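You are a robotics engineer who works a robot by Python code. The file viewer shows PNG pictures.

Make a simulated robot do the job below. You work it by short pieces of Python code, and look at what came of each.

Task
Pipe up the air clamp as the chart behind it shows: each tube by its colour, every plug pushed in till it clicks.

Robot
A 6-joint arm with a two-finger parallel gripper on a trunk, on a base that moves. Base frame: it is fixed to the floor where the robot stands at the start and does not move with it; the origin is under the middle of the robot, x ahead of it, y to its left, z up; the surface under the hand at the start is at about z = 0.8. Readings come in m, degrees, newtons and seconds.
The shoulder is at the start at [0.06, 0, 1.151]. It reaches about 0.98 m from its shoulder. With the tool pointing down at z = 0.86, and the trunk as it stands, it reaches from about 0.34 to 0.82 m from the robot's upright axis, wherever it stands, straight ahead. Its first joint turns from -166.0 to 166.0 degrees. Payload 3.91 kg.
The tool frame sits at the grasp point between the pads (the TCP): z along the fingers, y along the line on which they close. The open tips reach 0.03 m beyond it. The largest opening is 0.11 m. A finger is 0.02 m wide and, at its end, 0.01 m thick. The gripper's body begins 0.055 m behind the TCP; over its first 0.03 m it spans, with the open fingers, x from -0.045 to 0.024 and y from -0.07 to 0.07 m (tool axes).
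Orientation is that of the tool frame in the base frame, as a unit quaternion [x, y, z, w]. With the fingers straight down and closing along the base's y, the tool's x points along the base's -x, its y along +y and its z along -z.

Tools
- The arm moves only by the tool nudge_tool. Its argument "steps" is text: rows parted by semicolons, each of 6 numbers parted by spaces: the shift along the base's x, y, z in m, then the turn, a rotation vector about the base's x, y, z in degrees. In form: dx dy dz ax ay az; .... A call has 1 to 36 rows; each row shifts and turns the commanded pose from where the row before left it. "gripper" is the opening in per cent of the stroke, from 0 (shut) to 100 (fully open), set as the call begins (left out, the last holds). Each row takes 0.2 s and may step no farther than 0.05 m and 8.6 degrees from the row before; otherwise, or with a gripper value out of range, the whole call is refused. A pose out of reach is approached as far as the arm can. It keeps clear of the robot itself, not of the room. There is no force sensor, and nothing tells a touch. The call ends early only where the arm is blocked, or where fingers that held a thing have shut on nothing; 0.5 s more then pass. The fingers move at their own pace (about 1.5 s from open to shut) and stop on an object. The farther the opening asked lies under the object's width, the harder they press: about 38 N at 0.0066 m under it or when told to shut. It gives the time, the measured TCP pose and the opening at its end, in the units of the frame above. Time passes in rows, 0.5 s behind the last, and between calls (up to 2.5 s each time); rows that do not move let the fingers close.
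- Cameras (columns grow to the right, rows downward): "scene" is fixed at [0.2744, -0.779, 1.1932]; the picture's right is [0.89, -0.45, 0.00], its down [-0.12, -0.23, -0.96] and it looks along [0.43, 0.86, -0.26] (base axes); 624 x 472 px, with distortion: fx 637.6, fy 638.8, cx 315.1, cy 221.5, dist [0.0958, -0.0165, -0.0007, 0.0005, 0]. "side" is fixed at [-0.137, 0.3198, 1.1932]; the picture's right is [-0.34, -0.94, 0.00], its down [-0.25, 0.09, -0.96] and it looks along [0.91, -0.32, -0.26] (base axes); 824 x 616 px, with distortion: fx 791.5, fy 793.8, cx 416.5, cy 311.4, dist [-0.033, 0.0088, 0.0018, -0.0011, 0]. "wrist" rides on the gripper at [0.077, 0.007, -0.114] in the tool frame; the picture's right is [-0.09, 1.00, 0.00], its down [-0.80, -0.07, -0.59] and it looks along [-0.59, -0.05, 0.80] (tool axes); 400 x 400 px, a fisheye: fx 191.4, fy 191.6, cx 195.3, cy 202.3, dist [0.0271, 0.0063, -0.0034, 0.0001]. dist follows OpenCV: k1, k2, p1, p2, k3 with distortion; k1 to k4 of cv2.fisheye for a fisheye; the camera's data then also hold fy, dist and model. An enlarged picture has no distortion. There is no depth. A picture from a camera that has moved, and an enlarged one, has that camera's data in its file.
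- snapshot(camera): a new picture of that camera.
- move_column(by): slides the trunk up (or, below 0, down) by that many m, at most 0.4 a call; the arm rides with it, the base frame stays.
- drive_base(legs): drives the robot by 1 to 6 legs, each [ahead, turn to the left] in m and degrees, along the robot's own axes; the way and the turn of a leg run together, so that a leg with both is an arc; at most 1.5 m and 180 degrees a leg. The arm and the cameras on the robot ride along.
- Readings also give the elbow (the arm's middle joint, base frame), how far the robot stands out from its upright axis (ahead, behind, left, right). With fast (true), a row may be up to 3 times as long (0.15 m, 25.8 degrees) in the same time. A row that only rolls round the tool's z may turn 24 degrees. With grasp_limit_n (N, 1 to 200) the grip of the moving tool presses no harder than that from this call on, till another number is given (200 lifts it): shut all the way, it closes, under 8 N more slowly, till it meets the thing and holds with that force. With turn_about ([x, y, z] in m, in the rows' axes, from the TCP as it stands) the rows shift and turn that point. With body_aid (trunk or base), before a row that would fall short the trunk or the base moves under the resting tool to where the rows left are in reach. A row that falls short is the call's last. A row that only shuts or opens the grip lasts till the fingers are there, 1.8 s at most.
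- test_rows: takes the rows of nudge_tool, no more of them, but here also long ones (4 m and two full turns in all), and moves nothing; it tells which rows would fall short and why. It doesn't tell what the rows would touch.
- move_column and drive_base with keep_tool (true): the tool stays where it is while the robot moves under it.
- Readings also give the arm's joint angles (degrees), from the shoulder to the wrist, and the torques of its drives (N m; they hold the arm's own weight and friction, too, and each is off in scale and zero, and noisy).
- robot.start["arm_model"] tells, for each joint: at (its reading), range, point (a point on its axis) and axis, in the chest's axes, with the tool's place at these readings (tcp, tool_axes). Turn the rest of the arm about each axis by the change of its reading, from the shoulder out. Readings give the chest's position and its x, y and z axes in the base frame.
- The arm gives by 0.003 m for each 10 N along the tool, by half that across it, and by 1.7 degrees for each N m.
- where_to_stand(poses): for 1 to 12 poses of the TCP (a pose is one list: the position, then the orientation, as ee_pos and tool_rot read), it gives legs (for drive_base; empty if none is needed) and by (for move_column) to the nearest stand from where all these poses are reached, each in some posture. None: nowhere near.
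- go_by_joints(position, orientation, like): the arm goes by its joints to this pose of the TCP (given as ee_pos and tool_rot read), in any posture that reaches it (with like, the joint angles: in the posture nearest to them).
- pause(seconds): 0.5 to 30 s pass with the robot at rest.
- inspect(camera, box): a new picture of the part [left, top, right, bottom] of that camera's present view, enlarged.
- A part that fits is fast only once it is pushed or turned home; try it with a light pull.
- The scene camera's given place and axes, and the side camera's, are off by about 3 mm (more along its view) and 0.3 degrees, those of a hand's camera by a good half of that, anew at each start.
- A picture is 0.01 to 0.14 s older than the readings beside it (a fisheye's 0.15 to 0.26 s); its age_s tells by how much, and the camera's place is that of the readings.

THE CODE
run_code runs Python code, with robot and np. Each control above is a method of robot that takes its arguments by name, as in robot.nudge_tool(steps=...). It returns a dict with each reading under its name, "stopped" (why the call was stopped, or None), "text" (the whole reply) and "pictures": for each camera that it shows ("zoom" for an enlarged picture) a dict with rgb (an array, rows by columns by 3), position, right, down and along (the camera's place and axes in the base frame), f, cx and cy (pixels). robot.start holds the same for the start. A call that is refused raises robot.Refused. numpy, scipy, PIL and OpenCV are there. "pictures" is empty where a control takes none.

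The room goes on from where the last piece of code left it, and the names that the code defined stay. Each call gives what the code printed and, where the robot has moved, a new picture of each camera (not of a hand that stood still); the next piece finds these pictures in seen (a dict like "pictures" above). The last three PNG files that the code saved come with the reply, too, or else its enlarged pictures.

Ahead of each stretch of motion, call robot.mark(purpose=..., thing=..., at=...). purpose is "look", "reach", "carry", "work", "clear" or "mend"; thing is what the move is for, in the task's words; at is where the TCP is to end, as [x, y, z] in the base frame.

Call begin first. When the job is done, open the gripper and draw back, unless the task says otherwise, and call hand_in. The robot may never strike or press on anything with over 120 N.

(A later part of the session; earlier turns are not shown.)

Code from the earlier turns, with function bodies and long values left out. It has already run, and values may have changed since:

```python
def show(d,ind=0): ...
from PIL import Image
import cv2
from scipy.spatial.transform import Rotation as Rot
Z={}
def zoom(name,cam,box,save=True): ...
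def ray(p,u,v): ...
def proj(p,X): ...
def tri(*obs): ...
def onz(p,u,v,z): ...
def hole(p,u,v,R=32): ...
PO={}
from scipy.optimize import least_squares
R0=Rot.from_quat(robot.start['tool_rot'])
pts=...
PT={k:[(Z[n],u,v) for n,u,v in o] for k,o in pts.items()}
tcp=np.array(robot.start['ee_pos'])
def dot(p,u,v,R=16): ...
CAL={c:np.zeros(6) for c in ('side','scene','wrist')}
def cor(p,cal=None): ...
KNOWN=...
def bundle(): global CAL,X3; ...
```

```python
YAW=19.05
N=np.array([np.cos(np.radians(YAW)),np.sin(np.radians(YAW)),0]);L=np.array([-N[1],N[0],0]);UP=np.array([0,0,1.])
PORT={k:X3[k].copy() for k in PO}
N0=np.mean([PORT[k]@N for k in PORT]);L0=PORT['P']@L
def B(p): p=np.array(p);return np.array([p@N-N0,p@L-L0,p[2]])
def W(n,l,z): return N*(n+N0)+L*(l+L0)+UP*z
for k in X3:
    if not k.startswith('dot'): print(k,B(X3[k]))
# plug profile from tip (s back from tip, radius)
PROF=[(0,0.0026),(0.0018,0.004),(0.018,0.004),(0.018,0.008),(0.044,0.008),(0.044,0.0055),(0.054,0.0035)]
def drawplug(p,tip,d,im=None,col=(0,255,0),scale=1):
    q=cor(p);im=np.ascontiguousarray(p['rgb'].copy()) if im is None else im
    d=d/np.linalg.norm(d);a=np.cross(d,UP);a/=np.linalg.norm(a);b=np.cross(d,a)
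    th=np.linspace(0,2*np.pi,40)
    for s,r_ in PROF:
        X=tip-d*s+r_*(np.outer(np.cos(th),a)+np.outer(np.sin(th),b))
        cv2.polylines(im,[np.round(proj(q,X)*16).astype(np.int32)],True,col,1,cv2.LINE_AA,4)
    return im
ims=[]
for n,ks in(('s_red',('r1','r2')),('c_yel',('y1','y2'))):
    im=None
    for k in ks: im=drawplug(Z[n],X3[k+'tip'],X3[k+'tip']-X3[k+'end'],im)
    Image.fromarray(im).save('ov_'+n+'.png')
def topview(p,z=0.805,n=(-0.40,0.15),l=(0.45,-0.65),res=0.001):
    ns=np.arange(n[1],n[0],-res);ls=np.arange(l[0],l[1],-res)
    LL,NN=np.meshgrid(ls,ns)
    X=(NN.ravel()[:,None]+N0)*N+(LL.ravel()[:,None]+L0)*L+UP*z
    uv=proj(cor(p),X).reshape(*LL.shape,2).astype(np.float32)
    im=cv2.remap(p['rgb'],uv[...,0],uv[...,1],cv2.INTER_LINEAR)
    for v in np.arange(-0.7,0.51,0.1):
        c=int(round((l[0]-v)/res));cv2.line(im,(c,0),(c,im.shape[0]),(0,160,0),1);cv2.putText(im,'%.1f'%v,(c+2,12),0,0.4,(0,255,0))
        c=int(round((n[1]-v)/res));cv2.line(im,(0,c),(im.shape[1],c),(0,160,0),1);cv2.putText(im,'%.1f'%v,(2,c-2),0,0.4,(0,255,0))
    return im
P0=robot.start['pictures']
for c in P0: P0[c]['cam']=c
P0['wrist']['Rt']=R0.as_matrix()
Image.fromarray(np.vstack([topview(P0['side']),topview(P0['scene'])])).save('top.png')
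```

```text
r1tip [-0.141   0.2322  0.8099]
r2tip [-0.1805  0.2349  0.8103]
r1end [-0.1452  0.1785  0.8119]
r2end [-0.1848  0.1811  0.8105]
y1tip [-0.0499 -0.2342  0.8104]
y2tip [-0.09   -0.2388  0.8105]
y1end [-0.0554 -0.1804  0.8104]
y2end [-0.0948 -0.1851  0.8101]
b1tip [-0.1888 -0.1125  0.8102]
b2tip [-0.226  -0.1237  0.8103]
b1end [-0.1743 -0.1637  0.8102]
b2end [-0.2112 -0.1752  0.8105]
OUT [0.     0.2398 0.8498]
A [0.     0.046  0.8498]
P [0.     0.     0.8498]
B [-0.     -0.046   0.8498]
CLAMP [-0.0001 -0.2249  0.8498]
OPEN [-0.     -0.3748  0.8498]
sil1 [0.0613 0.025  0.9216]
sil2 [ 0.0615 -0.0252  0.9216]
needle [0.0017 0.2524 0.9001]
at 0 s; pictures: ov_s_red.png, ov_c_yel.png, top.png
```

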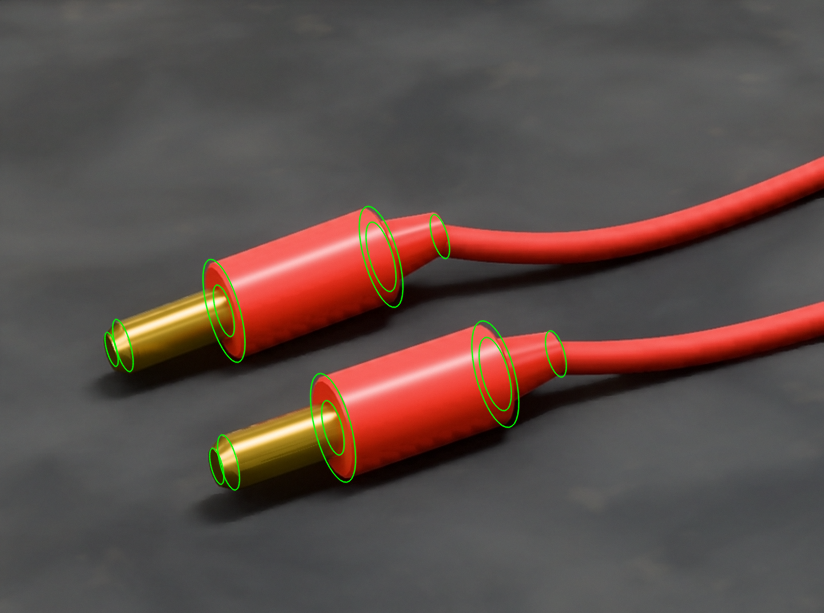

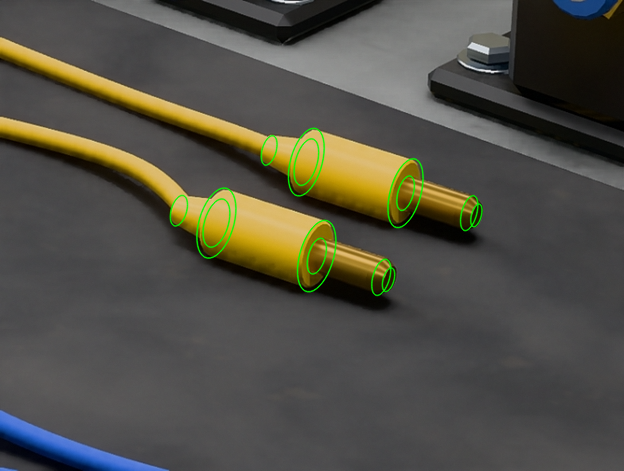

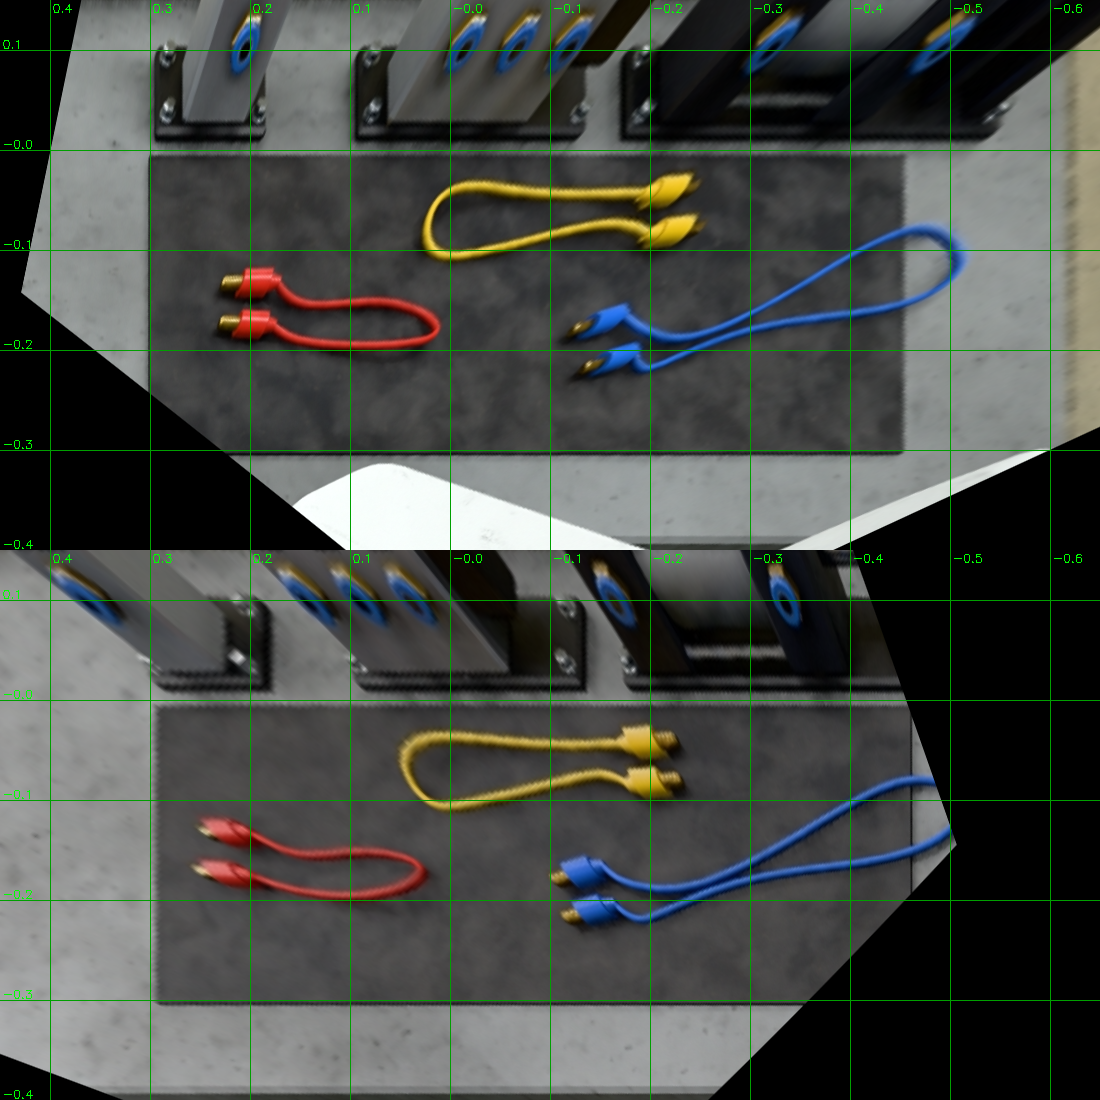

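```python
from scipy.spatial.transform import Slerp
from scipy.interpolate import BSpline
def dirv(yaw): return np.array([np.cos(np.radians(yaw)),np.sin(np.radians(yaw)),0.])
def toolR(yaw,t):
    d=dirv(yaw);t=np.radians(t)
    z=np.sin(t)*d-np.cos(t)*UP;x=-np.cos(t)*d-np.sin(t)*UP
    return Rot.from_matrix(np.stack([x,np.cross(z,x),z],1))
def grasp_pose(tip,yaw,t,back=0.040,low=0.006):
    R=toolR(yaw,t);C=tip-back*dirv(yaw)-low*UP
    return C-R.apply([0.01,0,0.03]),R
CMD={'p':np.array(robot.start['ee_pos']),'R':Rot.from_quat(robot.start['tool_rot'])}
LOG=[]
def plan(ctrl,R1,p0=None,R0=None,v=0.035,w=7.0,rspan=(0,1),nmin=3):
    p0=CMD['p'] if p0 is None else p0;R0=CMD['R'] if R0 is None else R0
    P=np.array([p0]+list(ctrl));k=min(2,len(P)-1)
    kn=np.r_[[0]*k,np.linspace(0,1,len(P)-k+1),[1]*k]
    C=BSpline(kn,P,k)(np.linspace(0,1,600))
    s=np.r_[0,np.cumsum(np.linalg.norm(np.diff(C,axis=0),axis=1))]+np.linspace(0,1e-9,600)
    sl=Slerp([0,1],Rot.concatenate([R0,R1]))
    for n in range(nmin,37):
        tt=(np.arange(n)+.5)/n;ramp=min(0.5,3.0/n)
        vel=np.minimum(1,np.minimum(tt,1-tt)/ramp);f=np.r_[0,np.cumsum(vel)]/vel.sum()
        pos=np.stack([np.interp(f*s[-1],s,C[:,i]) for i in range(3)],1)
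        g=np.clip((f-rspan[0])/(rspan[1]-rspan[0]),0,1);g=0.6*g+0.4*g*g*(3-2*g)
        Rs=sl(np.clip(g,0,1))
        dp=np.diff(pos,axis=0);dr=np.degrees((Rs[1:]*Rs[:-1].inv()).as_rotvec())
        if np.linalg.norm(dp,axis=1).max()<=v and np.linalg.norm(dr,axis=1).max()<=w: break
    return np.hstack([dp,dr]),pos,Rs
def txt(rows): return '; '.join(' '.join('%.6f'%x for x in r) for r in rows)
def send(rows,**kw):
    global last
    last=robot.nudge_tool(steps=txt(rows),**kw)
    for r_ in rows:
        CMD['p']=CMD['p']+r_[:3];CMD['R']=Rot.from_rotvec(np.radians(r_[3:]))*CMD['R']
    e=np.array(last['ee_pos'])-CMD['p'];er=np.degrees((Rot.from_quat(last['tool_rot'])*CMD['R'].inv()).as_rotvec())
    print('rows',len(rows),'t',last['t'],'stopped',last['stopped'],'pos',last['ee_pos'],'err(n,l,z)mm',np.round([e@N*1000,e@L*1000,e[2]*1000],1),'rot err',np.round(er,2),'grip',last['grip_width'])
    print('   q',last['joint angles'],'tau',last['joint torques'])
    LOG.append((CMD['p'].copy(),CMD['R'],{k:v for k,v in last.items() if k!='pictures'}))
    return last
def test(poses):
    p,R=CMD['p'],CMD['R'];rows=[]
    for p1,R1 in poses:
        rows.append(np.r_[p1-p,np.degrees((R1*R.inv()).as_rotvec())]);p,R=p1,R1
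    print(robot.test_rows(steps=txt(rows))['text'])
def plug0(k):
    d=X3[k+'tip']-X3[k+'end'];tip=X3[k+'tip'].copy();tip[2]=0.8103
    return tip,np.degrees(np.arctan2(d[1],d[0]))
TILT=28
for k,pt in(('y1','OUT'),('y2','P'),('r1','CLAMP'),('r2','B'),('b1','OPEN'),('b2','A')):
    g=grasp_pose(*plug0(k),TILT);i0=grasp_pose(PORT[pt]-0.02*N,YAW,TILT);i1=grasp_pose(PORT[pt]+0.024*N,YAW,TILT)
    print(k,g[0],i1[0]);test([(g[0]+0.05*UP,g[1]),g,(g[0]+0.1*UP,g[1]),i0,i1])
```

```text
y1 [ 0.755  -0.1045  0.8355] [0.6464 0.3119 0.8749]
every row is in reach
y2 [ 0.7191 -0.1217  0.8355] [0.7247 0.0852 0.8749]
would fall short: row 4 (row 4: the arm can't take that pose from this posture; short by 0.038 m and 15.0 degrees; another posture of the arm reaches the last pose; with body_aid the robot looks for a place from which the rows are in reach)
r1 [0.547  0.2218 0.8355] [ 0.798  -0.1274  0.8749]
every row is in reach
r2 [0.5088 0.2114 0.8355] [0.7396 0.0417 0.8749]
every row is in reach
b1 [ 0.6289 -0.113   0.8355] [ 0.8469 -0.269   0.8749]
every row is in reach
b2 [ 0.5975 -0.1356  0.8355] [0.7096 0.1287 0.8749]
every row is in reach
at 0 s; pictures: scene, wrist, side
```

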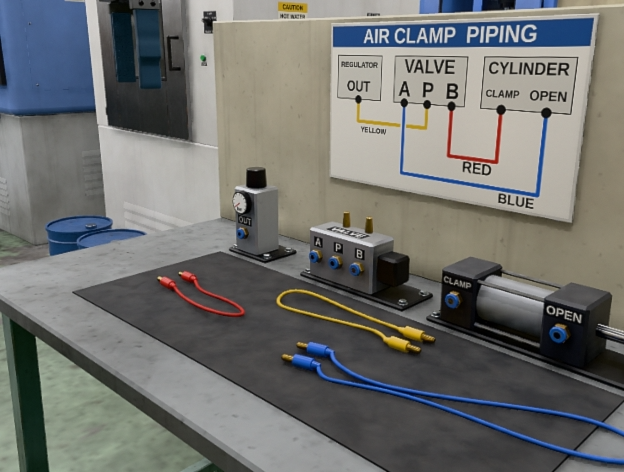

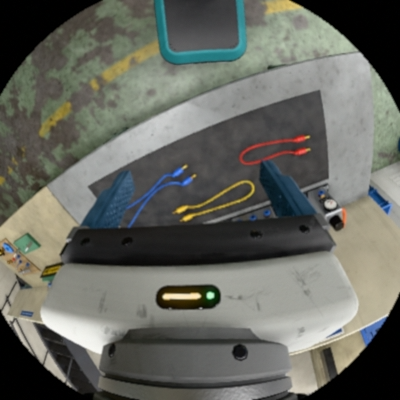

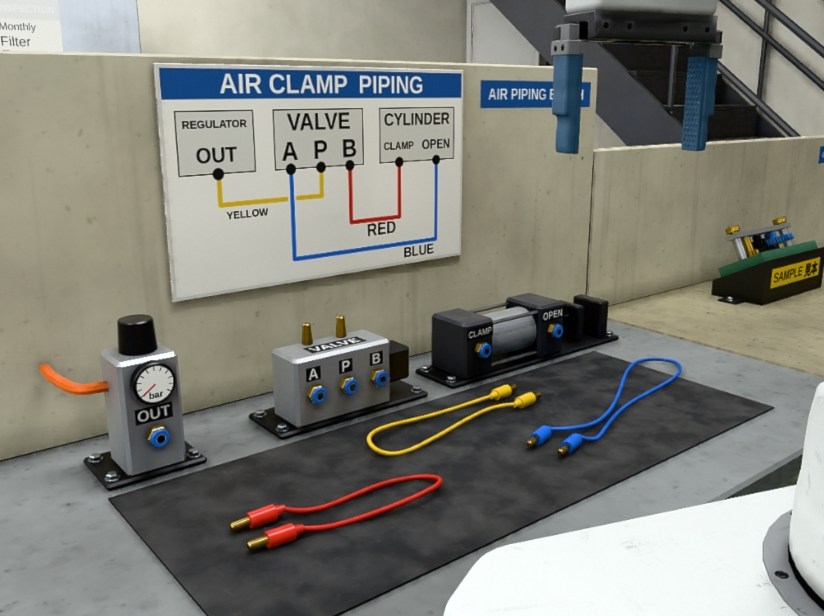

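```python
AM=robot.start['arm_model']
CH=np.array(robot.start['chest position'])
def fk(q,ch=None,pts=False):
    ch=CH if ch is None else ch
    R=np.eye(3);t=np.zeros(3);P=[]
    for i in range(7):
        a=np.array(AM['axis'][i]);p=np.array(AM['point'][i]);P.append(R@p+t+ch)
        if np.linalg.norm(a)<.5: continue
        Ri=Rot.from_rotvec(a/np.linalg.norm(a)*np.radians(q[i]-AM['at'][i])).as_matrix()
        t=t+R@(p-Ri@p);R=R@Ri
    if pts: return P
    return R@np.array(AM['tcp'])+t+ch,Rot.from_matrix(R@np.array(AM['tool_axes']).T)
def ik(p,R,q0,ch=None):
    idx=[0,1,3,4,5,6]
    def f(x):
        q=np.zeros(7);q[idx]=x;pp,RR=fk(q,ch);return np.r_[(pp-p)*5,(RR*R.inv()).as_rotvec()]
    s=least_squares(f,np.array(q0)[idx],method='lm');q=np.zeros(7);q[idx]=s.x;return q,s.cost
for dz in(0,-0.15):
  for T in(15,22,28):
    print('dz',dz,'tilt',T)
    for k,pt in(('y1','OUT'),('y2','P'),('r1','CLAMP'),('r2','B'),('b1','OPEN'),('b2','A')):
        g=grasp_pose(*plug0(k),T);i1=grasp_pose(PORT[pt]+0.02*N,YAW,T)
        q0=[0,50,0,70,0,40,0]
        a,c=ik(*g,q0,CH+[0,0,dz]);b,c2=ik(*i1,q0,CH+[0,0,dz])
        print('  ',k,np.round(a),c<1e-8,pt,np.round(b),c2<1e-8)
for uv in((480,547),(445,612),(790,488),(765,570)):
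    print(uv,[onz(P0['side'],*uv,z) for z in(0.99,0.9,)])
print('table edge',B(onz(cor(P0['side']),750,480,0.8)),B(onz(cor(P0['scene']),100,363,0.8)),N0)
```

```text
dz 0 tilt 15
   y1 [  5.  68.   0.  65. -20.  40.  75.] True OUT [-29.  57.   0.  85.  -6.  24.  15.] True
   y2 [  7.  64.   0.  75. -23.  35.  77.] True P [ -6.  57.   0.  83.   8.  25. -19.] True
   r1 [ -20.   54.    0.  102.   35.   27. -117.] True CLAMP [ 12.  68.   0.  58.  12.  41. -39.] True
   r2 [ -20.   51.    0.  110.   42.   23. -124.] True B [ -2.  59.   0.  80.   9.  27. -25.] True
   b1 [  14.   61.    0.   83.  373.   48. -509.] True OPEN [ 21.  90.   0.  11.  10.  64. -43.] False
   b2 [  17.   59.    0.   89.  373.   45. -512.] True A [-11.  56.   0.  85.   5.  24. -13.] True
dz 0 tilt 22
   y1 [  3.  67.   0.  69. -33.  37.  87.] True OUT [-29.  55.   0.  91. -17.  13.  26.] True
   y2 [  5.  64.   0.  79. -38.  32.  92.] True P [ -6.  55.   0.  89.  20.  15. -32.] True
   r1 [ -17.   55.    0.  102.   47.   31. -130.] True CLAMP [ 13.  66.   0.  66.  22.  32. -49.] True
   r2 [ -17.   52.    0.  110.   54.   28. -138.] True B [ -2.  57.   0.  86.  23.  17. -38.] True
   b1 [  16.   64.    0.   78.  376.   57. -512.] True OPEN [ 22.  91.   0.  11.  16.  61. -47.] False
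   b2 [  19.   62.    0.   84.  376.   54. -515.] True A [-10.  55.   0.  91.  15.  13. -23.] True
dz 0 tilt 28
   y1 [  2.  67.   0.  72. -45.  37.  99.] True OUT [-30.  54.   0.  96. -60.   6.  69.] True
   y2 [  3.  64.   0.  81. -51.  33. 106.] True P [  -5.   55.    0.   94. -123.   -8.  111.] True
   r1 [ -14.   56.    0.  102.   54.   35. -139.] True CLAMP [ 14.  64.   0.  71.  37.  25. -64.] True
   r2 [ -14.   53.    0.  110.   61.   33. -147.] True B [ -1.  56.   0.  91.  53.  11. -69.] True
   b1 [  17.   67.    0.   72.  379.   65. -514.] True OPEN [ 24.  82.   0.  32.  25.  48. -57.] True
   b2 [  20.   65.    0.   78.  378.   62. -517.] True A [-10.  54.   0.  96.  60.   5. -68.] True
dz -0.15 tilt 15
   y1 [  5.  54.   0.  68. -17.  51.  70.] True OUT [-29.  43.   0.  85.  -4.  38.  13.] True
   y2 [  7.  50.   0.  78. -18.  46.  71.] True P [ -6.  44.   0.  83.   5.  39. -16.] True
   r1 [ -20.   37.    0.  105.   24.   40. -103.] True CLAMP [ 12.  56.   0.  58.  10.  53. -36.] True
   r2 [ -20.   33.    0.  113.  386.   36. -466.] True B [ -2.  45.   0.  80.   7.  40. -21.] True
   b1 [  14.   46.    0.   86.   11.   60. -146.] True OPEN [ 21.  79.   0.  11.  10.  75. -41.] False
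   b2 [  17.   43.    0.   92.   11.   58. -149.] True A [-11.  42.   0.  85.   4.  37. -11.] True
dz -0.15 tilt 22
   y1 [  3.  53.   0.  72. -27.  47.  79.] True OUT [-29.  40.   0.  92.  -8.  27.  17.] True
   y2 [  5.  49.   0.  82. -29.  42.  81.] True P [ -6.  41.   0.  90.  11.  28. -22.] True
   r1 [ -17.   37.    0.  105.   34.   42. -114.] True CLAMP [ 13.  53.   0.  66.  17.  43. -43.] True
   r2 [ -17.   33.    0.  113.   37.   39. -118.] True B [ -2.  42.   0.  87.  13.  30. -28.] True
   b1 [  16.   49.    0.   81.   15.   68. -148.] True OPEN [ 22.  80.   0.  11.  15.  72. -44.] False
   b2 [  19.   46.    0.   87. -346.   66.  208.] True A [-10.  40.   0.  92.   7.  27. -15.] True
dz -0.15 tilt 28
   y1 [  2.  52.   0.  75. -37.  45.  88.] True OUT [-30.  38.   0.  97. -16.  18.  25.] True
   y2 [  3.  48.   0.  84. -40.  41.  92.] True P [ -5.  39.   0.  95.  20.  19. -31.] True
   r1 [ -14.   38.    0.  105.   42.   45. -123.] True CLAMP [ 14.  50.   0.  73.  26.  36. -51.] True
   r2 [ -14.   35.    0.  113.   45.   42. -127.] True B [ -1.  41.   0.  92.  23.  22. -38.] True
   b1 [  17.   52.    0.   76. -343.   75.  210.] True OPEN [ 24.  69.   0.  35.  22.  57. -52.] True
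   b2 [  20.   49.    0.   82.  556.  -73. -693.] True A [-10.  38.   0.  97.  14.  18. -22.] True
(480, 547) [array([0.1614, 0.1822, 0.99  ]), array([0.2935, 0.1212, 0.9   ])]
(445, 612) [array([0.1219, 0.2153, 0.99  ]), array([0.2365, 0.1691, 0.9   ])]
(790, 488) [array([0.1569, 0.0011, 0.99  ]), array([ 0.2871, -0.14  ,  0.9   ])]
(765, 570) [array([0.1006, 0.0701, 0.99  ]), array([ 0.2058, -0.0406,  0.9   ])]
table edge [-0.3842 -0.2477  0.8   ] [-0.3855  0.0454  0.8   ] 0.7340144636280589
at 0 s; pictures: none, as the robot has not moved
```

```python
TILT=25
tipY1,yawY1=plug0('y1')
g,Rg=grasp_pose(tipY1,yawY1,TILT)
robot.mark(purpose='reach',thing='first plug of the yellow tube',at=[float(x) for x in g])
last=robot.move_column(by=-0.18);print(last['text'])
CH=np.array(last['chest position']);CMD['p']=np.array(last['ee_pos']);CMD['R']=Rot.from_quat(last['tool_rot'])
pre=g+0.035*UP
rows,pos,Rs=plan([pre+0.11*UP-0.03*N,pre],Rg,rspan=(0,0.85))
t_=robot.test_rows(steps=txt(rows))['text'];print(t_)
if 'every row' in t_: send(rows,gripper=29)
```

```text
t: 2.8
ee_pos: [0.4211, -0.0626, 1.002]
tool_rot: [0.0, 1.0, 0.0, 0.0]
grip_width: 0.11
joint angles: [9.8, -0.6, 0.0, 122.8, 0.0, 57.8, -9.7]
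joint torques: [0.47, -9.11, -0.41, -8.22, 0.18, -0.06, -0.09]
elbow: [0.0934, -0.0018, 1.3701]
trunk travel left (down, up): [-0.396, 0.214]
robot x, y, heading: [-0.0027, -0.0011, -0.1]
stands out: [0.471, 0.26, 0.263, 0.263]
chest position: [0.0006, -0.0007, 0.9706]
chest axes: [[1.0, 0.0, -0.0001], [0.0, 1.0, 0.0], [0.0001, 0.0, 1.0]]
every row is in reach
rows 17 t 6.6 stopped None pos [0.7542, -0.1061, 0.8681] err(n,l,z)mm [-1.4  0.4 -2.6] rot err [ 0.03 -0.12 -0.15] grip 0.0318
   q [2.3, 47.8, 0.0, 73.0, -29.0, 50.8, 79.9] tau [0.62, -26.89, -0.5, -8.42, -0.26, -0.18, -0.11]
at 7 s; pictures: scene, wrist, side
```

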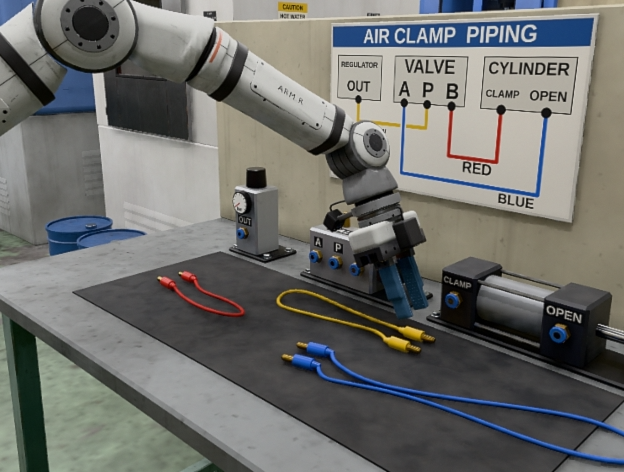

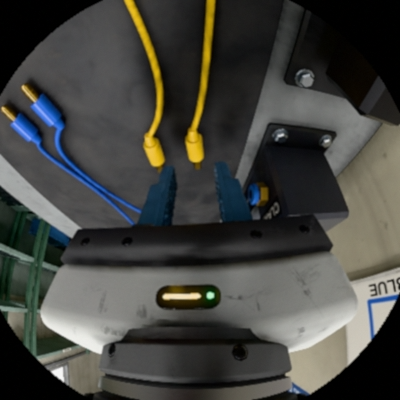

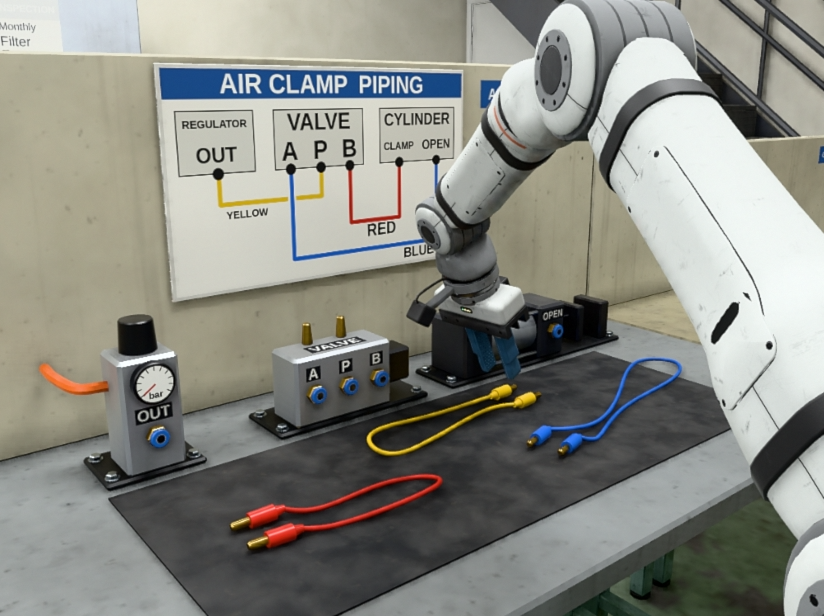

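```python
def zat(name,cam,X,half,save=False):
    base=seen[cam] if cam=='wrist' else P0[cam]
    u,v=proj(base,X);H,Wd=base['rgb'].shape[:2];hv=half*H/Wd
    u=np.clip(u,half,Wd-half);v=np.clip(v,hv,H-hv)
    r=robot.inspect(camera=cam,box=[int(round(x)) for x in(u-half,v-hv,u+half,v+hv)])
    p=r['pictures']['zoom'];p['cam']=cam;Z[name]=p
    if cam=='wrist': p['Rt']=CMD['R'].as_matrix()
    if save: Image.fromarray(p['rgb']).save(name+'.png')
    return p
def drawfing(p,pos,R,w,im=None,col=(255,0,255)):
    q=cor(p);im=np.ascontiguousarray(p['rgb'].copy()) if im is None else im
    for sy in(1,-1):
        y0=sy*(w/2+0.0007);y1=sy*(w/2+0.0107)
        for poly in ([[-.01,y0,-.02],[-.01,y0,.03],[.01,y0,.03],[.01,y0,-.02]],[[-.01,y0,.03],[-.01,y1,.03],[.01,y1,.03],[.01,y0,.03]]):
            cv2.polylines(im,[np.round(proj(q,pos+R.apply(poly))*16).astype(np.int32)],False,col,1,cv2.LINE_AA,4)
    return im
pm=np.array(last['ee_pos']);Rm=Rot.from_quat(last['tool_rot'])
Xc=tipY1-0.03*dirv(yawY1)+0.025*UP
for n,c,h in(('a1','scene',52),('a2','side',62),('a3','wrist',55)):
    p=zat(n,c,Xc,h);im=drawfing(p,pm,Rm,last['grip_width']);im=drawplug(p,tipY1,dirv(yawY1),im)
    Image.fromarray(im).resize((im.shape[1]*2,im.shape[0]*2),Image.LANCZOS).save(n+'.png')
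print(Rm.inv().apply(seen['wrist']['position']-pm),Rm.inv().apply(Z['a3']['position']-pm),R0.inv().apply(P0['wrist']['position']-tcp))
print([Rm.inv().apply(Z['a3'][k]) for k in('right','down','along')])
print(fk(last['joint angles'],np.array(last['chest position']))[0],last['chest position'],CMD['p'])
```

```text
[ 0.0767  0.0078 -0.1144] [ 0.0767  0.0078 -0.1144] [ 0.0761  0.0048 -0.1149]
[array([-0.0877,  0.9962, -0.0016]), array([-0.8009, -0.0715, -0.5945]), array([-0.5924, -0.0508,  0.8041])]
[ 0.756  -0.1058  0.8686] [0.0008, -0.0008, 0.9705] [ 0.7557 -0.106   0.8707]
at 7 s; pictures: a1.png, a2.png, a3.png
```

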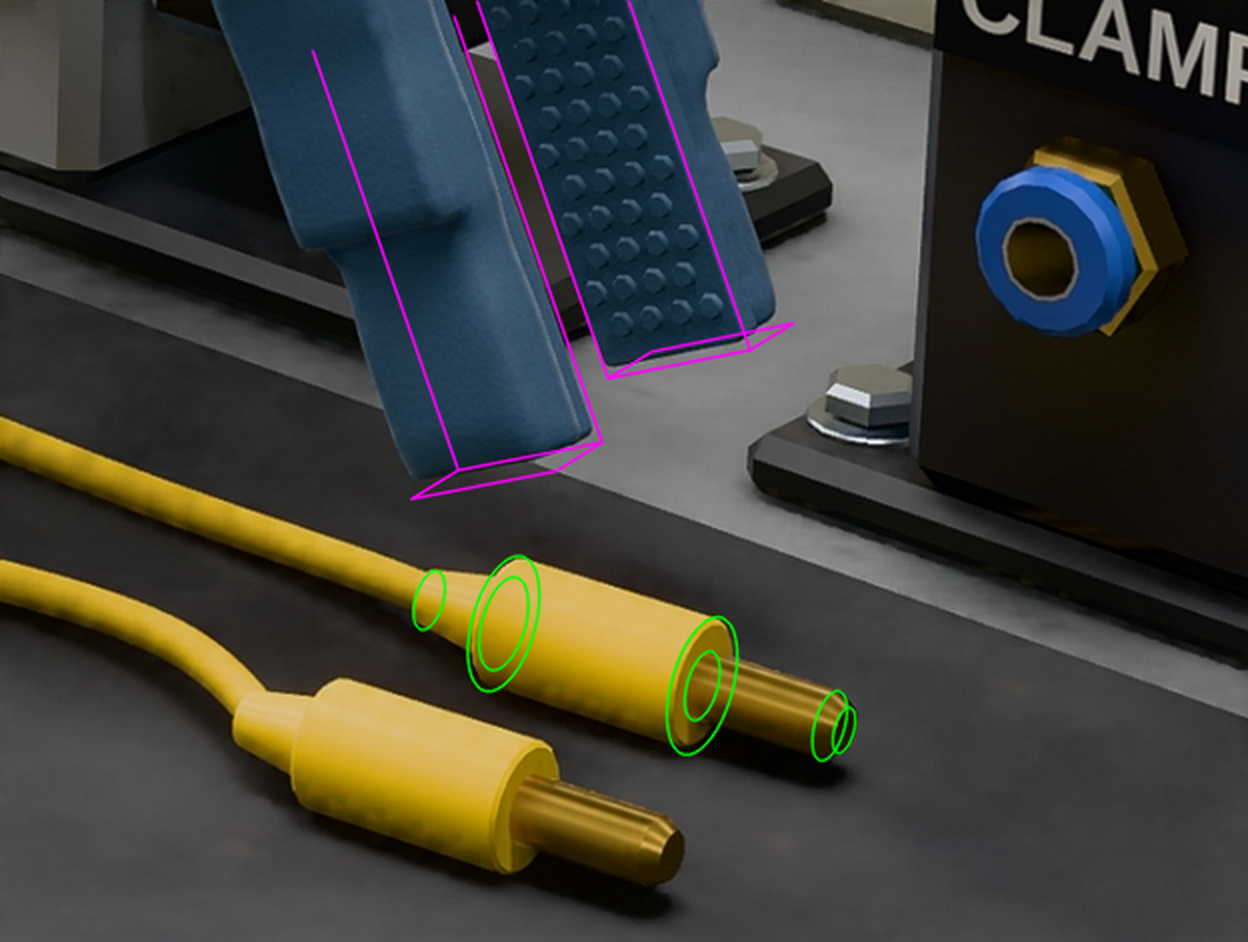

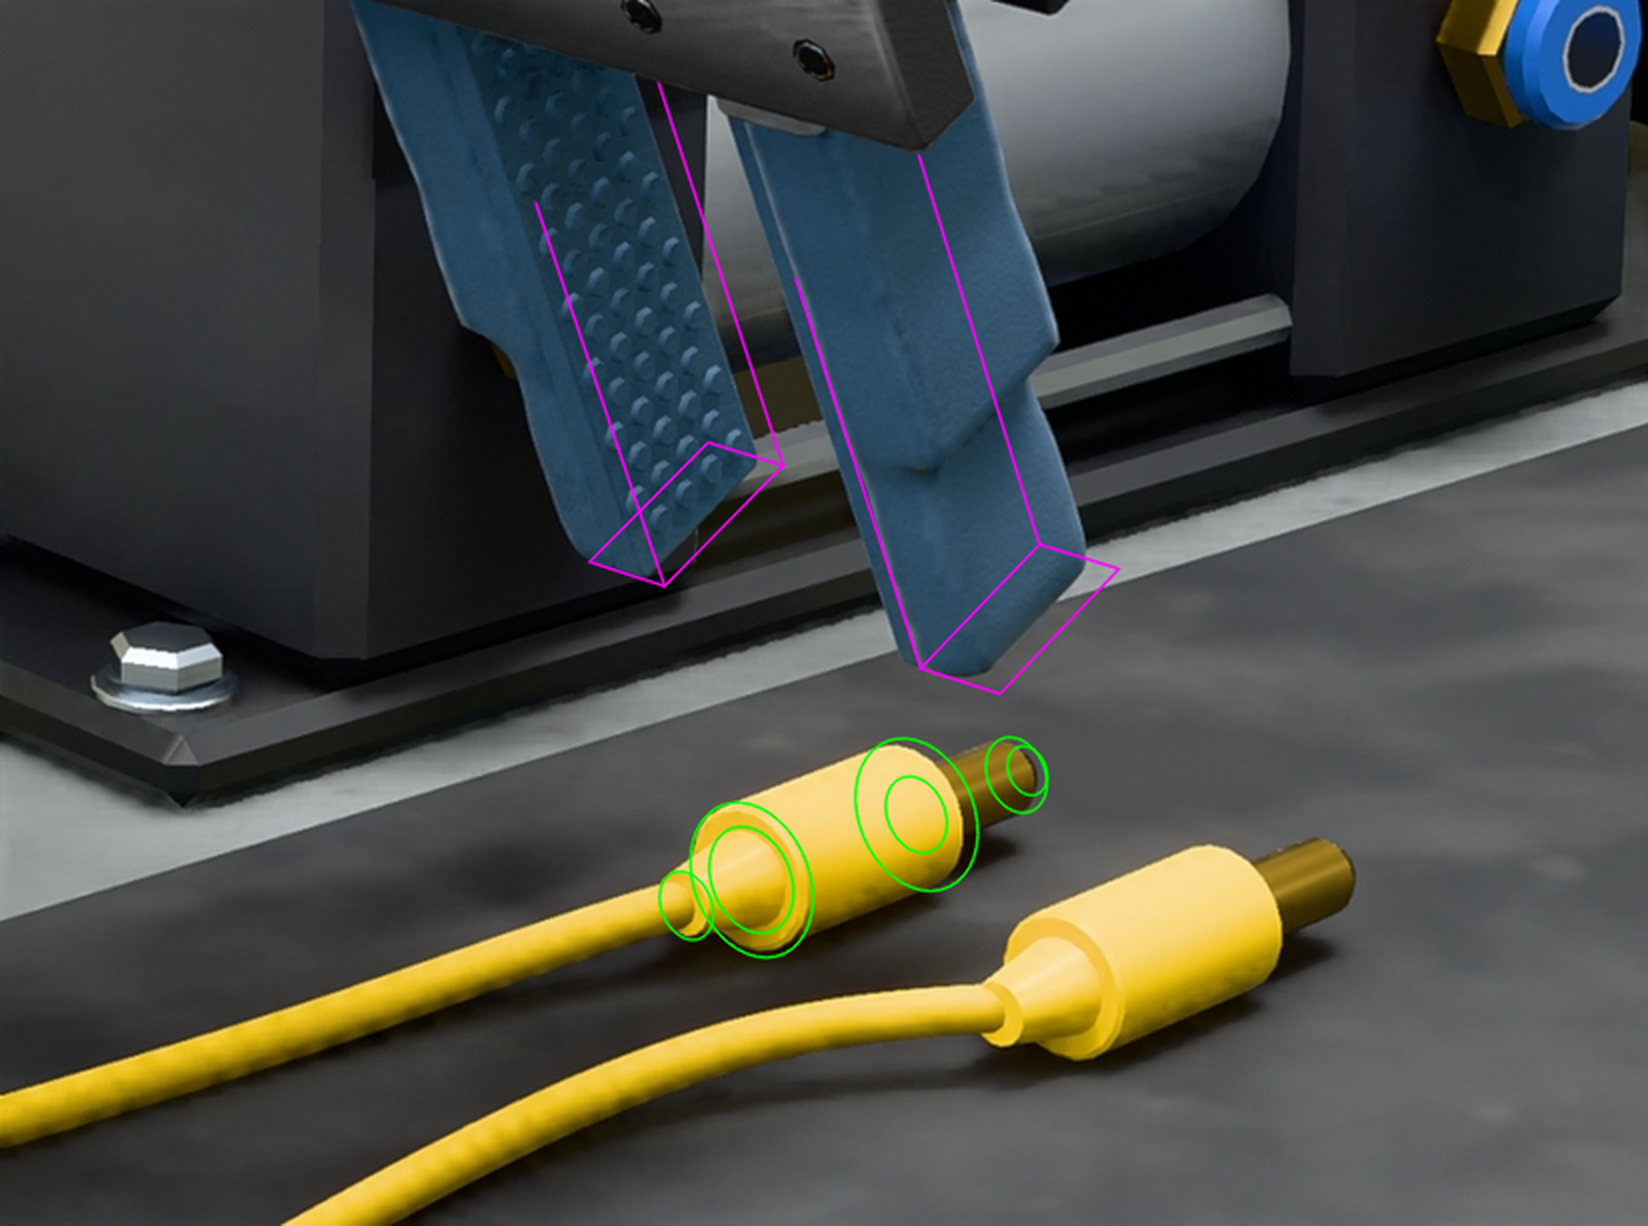

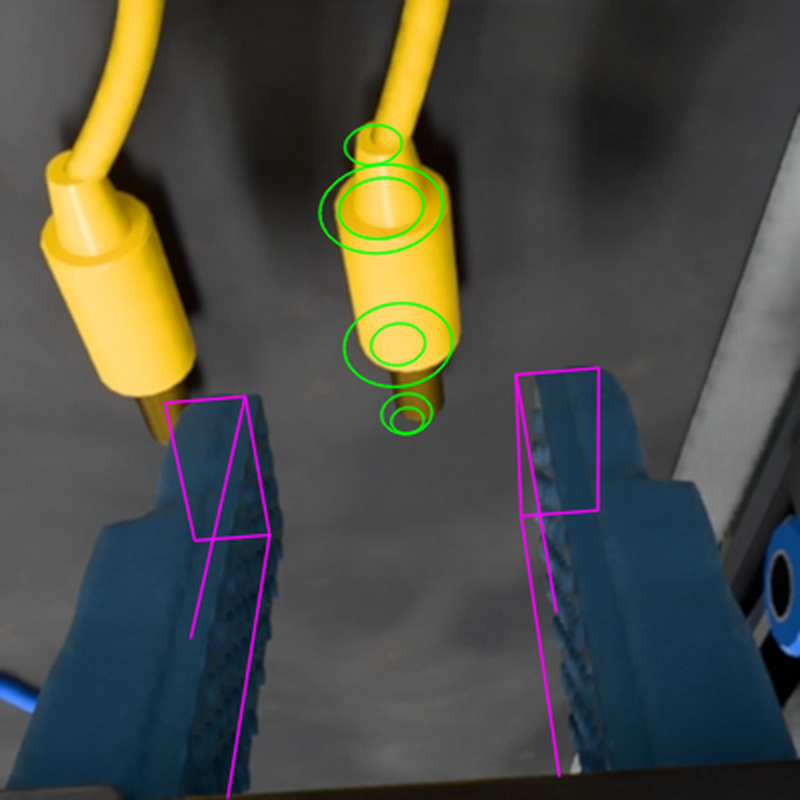

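```python
def h2(u,v,s=2): return (u+.5)/s-.5,(v+.5)/s-.5
def T2(*o): return tri(*[(cor(Z[n]),*h2(u,v)) for n,u,v in o])
c1,e1=T2(('a1',607,367),('a2',650,578));c2,e2=T2(('a1',748,340),('a2',757,463))
print(c1,e1,c2,e2,np.linalg.norm(c1-c2))
vis=(c1+c2)/2-CMD['R'].apply([0,0.0159+0.0007,0.03])
def campose():
    p=seen['wrist']
    A=np.stack([p['right'],p['down'],p['along']],1);A0=np.stack([R0.inv().apply(P0['wrist'][k]) for k in('right','down','along')],1)
    R=Rot.from_matrix(A@A0.T);return np.array(p['position'])-R.apply([0.077,0.007,-0.114]),R
print('visual',B(vis),'reading',B(pm),'cam',B(campose()[0]),'cmd',B(CMD['p']),'goal',B(g))
print(np.degrees((campose()[1]*CMD['R'].inv()).as_rotvec()))
# mat corner height
print(tri((cor(Z['s_reg']),315,604),(cor(Z['cr']),106,397.5),(cor(Z['c_red']),481,38)))
```

```text
[ 0.7717 -0.1012  0.8374] [8.160480584551518e-07, 8.160480582743191e-07] [ 0.7799 -0.1166  0.8452] [4.140774400633287e-06, 4.140774400653826e-06] 0.019170394873697563
visual [-0.0541 -0.1892  0.8685] reading [-0.0557 -0.1905  0.8681] cam [-0.0548 -0.1905  0.8686] cmd [-0.0543 -0.1908  0.8707] goal [-0.0543 -0.1908  0.8357]
[ 0.0382 -0.2146 -0.1297]
(array([0.6466, 0.3748, 0.8024]), [0.0004936518079435272, 0.00027039782689190013, 0.00023097435063891228])
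at 7 s; pictures: none, as the robot has not moved
```

```python
CMD['p']=vis.copy()
rows,_,_=plan([g],Rg,v=0.015)
send(rows)
send(np.zeros((1,6)),gripper=0)
```

```text
rows 4 t 7.7 stopped None pos [0.7568, -0.1088, 0.8347] err(n,l,z)mm [ 0.1 -3.  -1. ] rot err [ 0.03 -0.12 -0.15] grip 0.0318
   q [2.5, 50.3, 0.0, 73.6, -30.3, 48.1, 81.7] tau [0.4, -26.52, -0.14, -8.49, -0.21, 0.01, -0.03]
rows 1 t 8.5 stopped None pos [0.7563, -0.1083, 0.8349] err(n,l,z)mm [-0.2 -2.4 -0.8] rot err [ 0.03 -0.12 -0.15] grip 0.0133
   q [2.4, 50.3, 0.0, 73.7, -30.3, 48.1, 81.8] tau [0.93, -27.11, -0.38, -8.66, -0.25, -0.03, -0.1]
at 9 s; pictures: scene, wrist, side
```

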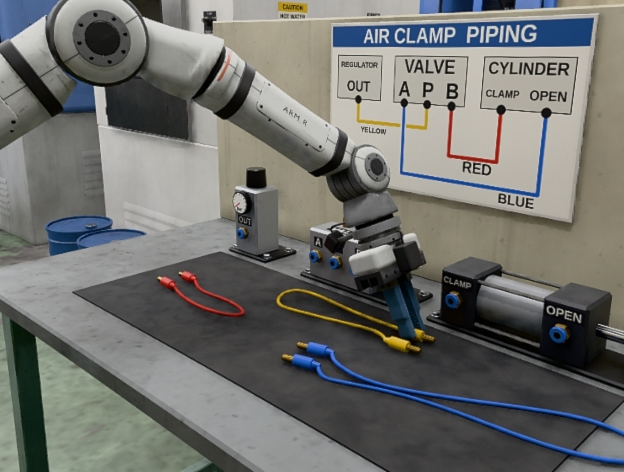

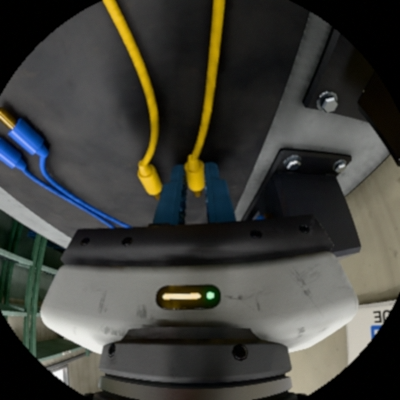

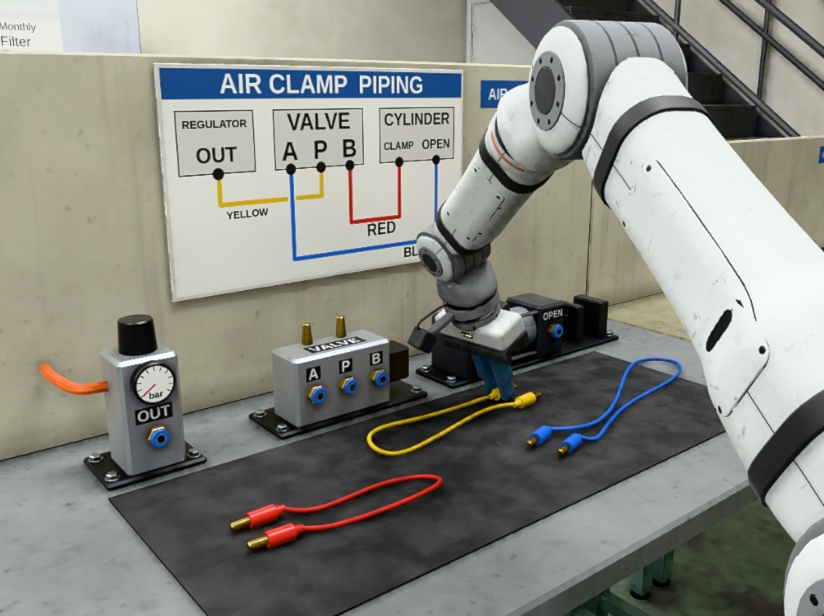

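```python
PROF=[(0,0.0026),(0.0018,0.004),(0.018,0.004),(0.0185,0.0075),(0.0435,0.0075),(0.044,0.0055),(0.054,0.0035)]
def look(tag,X,tip=None,d=None,cams=('scene','side','wrist'),fing=True):
    for c in cams:
        h={'scene':52,'side':62,'wrist':40}[c]
        n=tag+'_'+c;p=zat(n,c,X,h);im=np.ascontiguousarray(p['rgb'].copy())
        if fing: im=drawfing(p,CMD['p'],CMD['R'],last['grip_width'],im)
        if tip is not None: im=drawplug(p,tip,d,im)
        Image.fromarray(im).resize((im.shape[1]*2,im.shape[0]*2),Image.LANCZOS).save(n+'.png')
look('g1',tipY1-0.03*dirv(yawY1),tipY1,dirv(yawY1))
print(B(campose()[0]),B(CMD['p']))
```

```text
[-0.054  -0.1917  0.8363] [-0.0543 -0.1908  0.8357]
at 9 s; pictures: g1_scene.png, g1_side.png, g1_wrist.png
```

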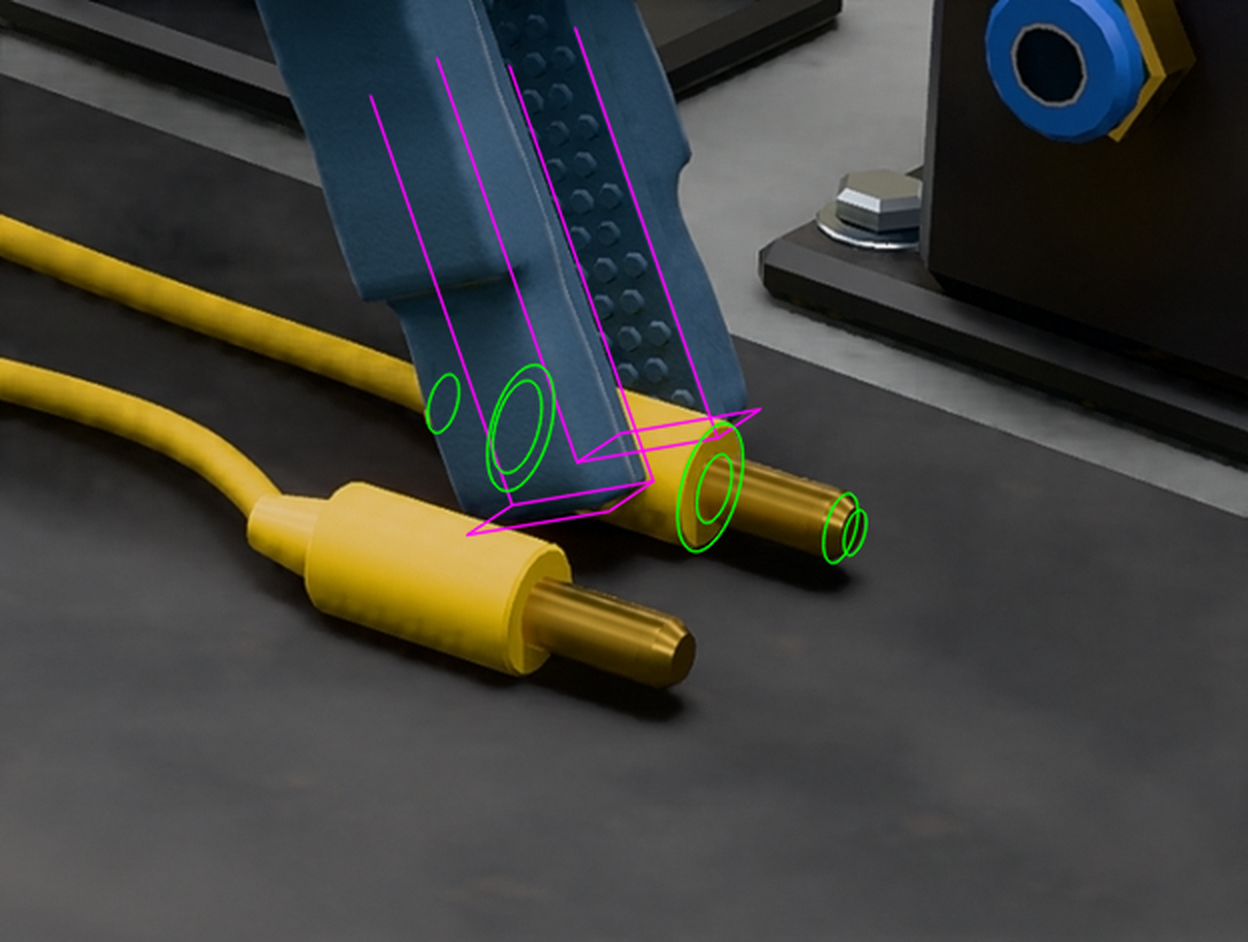

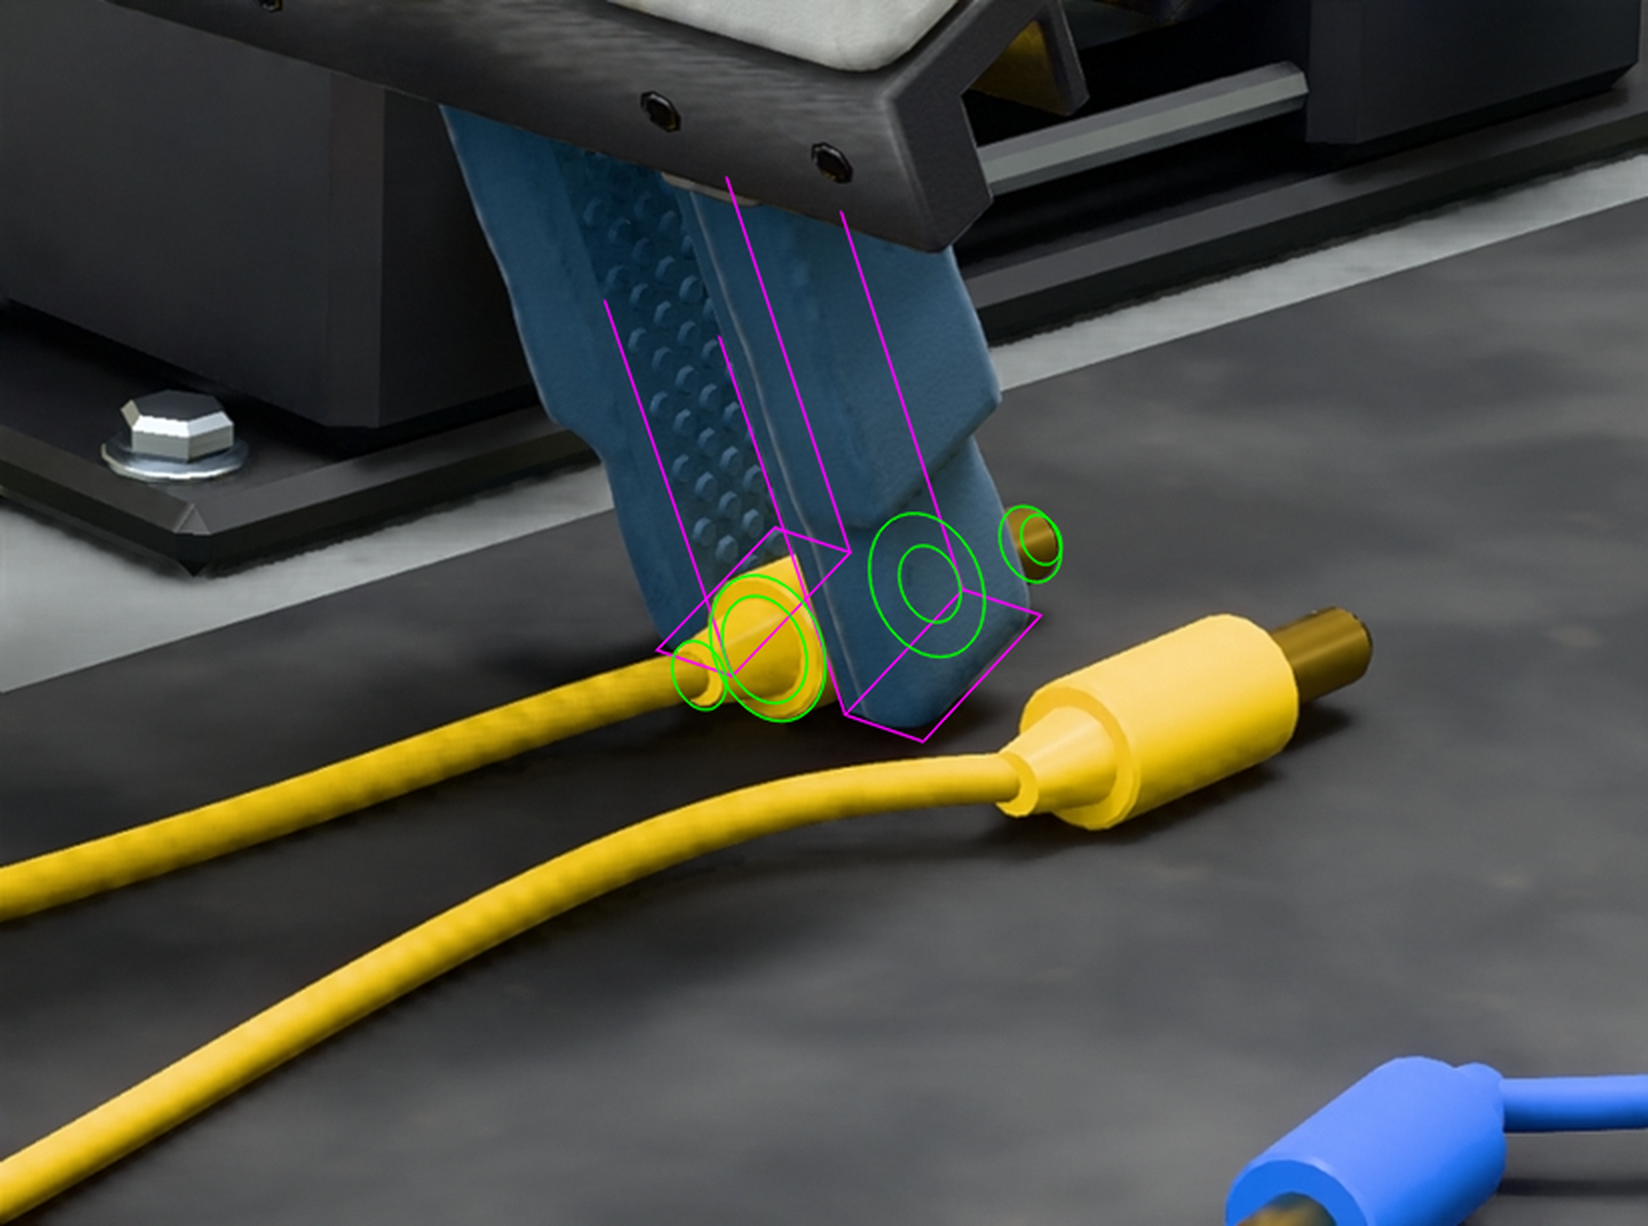

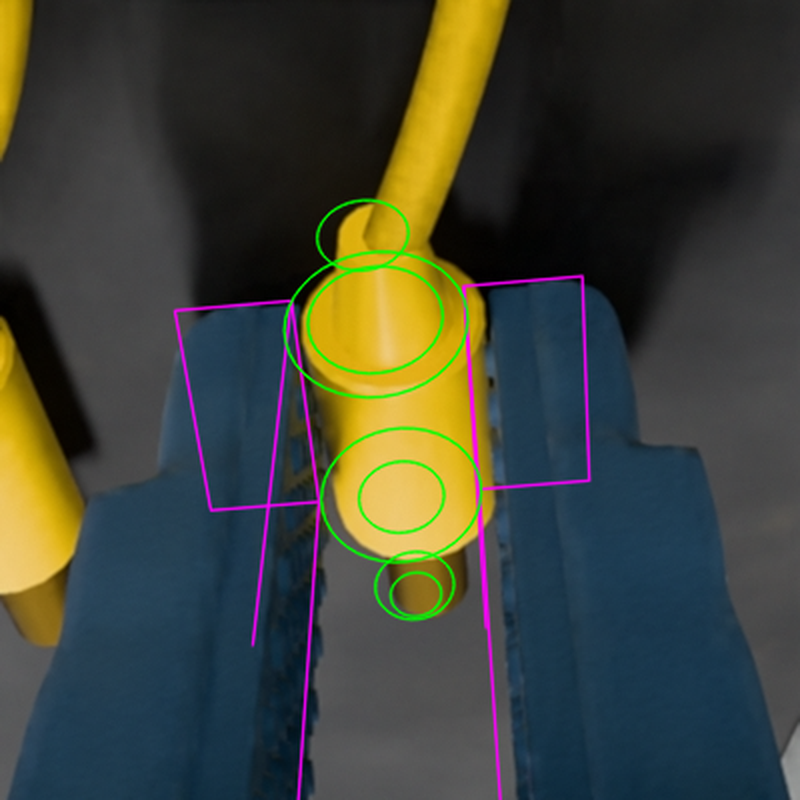

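```python
def port_pose(pt,gap,t=None): return grasp_pose(PORT[pt]-gap*N,YAW,TILT if t is None else t)
def fl(p): return [float(round(x,4)) for x in p]
def go(ctrl,R,kw={},**k):
    rows,pos,Rs=plan(ctrl,R,**k)
    t_=robot.test_rows(steps=txt(rows))['text']
    if 'every row' not in t_: raise RuntimeError(t_)
    return send(rows,**kw)
pi,Ri=port_pose('OUT',0.010)
robot.mark(purpose='carry',thing='yellow tube plug to regulator OUT',at=fl(pi))
b0=B(CMD['p']);b1=B(pi)
go([W(b0[0]-0.005,b0[1],0.925),W(-0.10,0.02,0.94),W(-0.105,b1[1],b1[2]+0.003),pi],Ri,rspan=(0.08,0.85))
look('p1',PORT['OUT']-0.02*N,PORT['OUT']-0.01*N,N,fing=False)
print(B(campose()[0]),B(CMD['p']))
```

```text
rows 22 t 13.2 stopped None pos [0.6171, 0.3008, 0.8761] err(n,l,z)mm [ 1.  -1.   0.9] rot err [-0.04  0.05 -0.3 ] grip 0.0133
   q [-29.9, 33.0, 0.0, 99.7, -11.7, 23.3, 20.7] tau [0.46, -21.82, -0.27, -7.73, -0.03, -0.52, 0.03]
[-0.054  -0.1917  0.8363] [-0.0536  0.2398  0.8752]
at 13 s; pictures: scene, wrist, side, p1_scene.png, p1_side.png, p1_wrist.png
```

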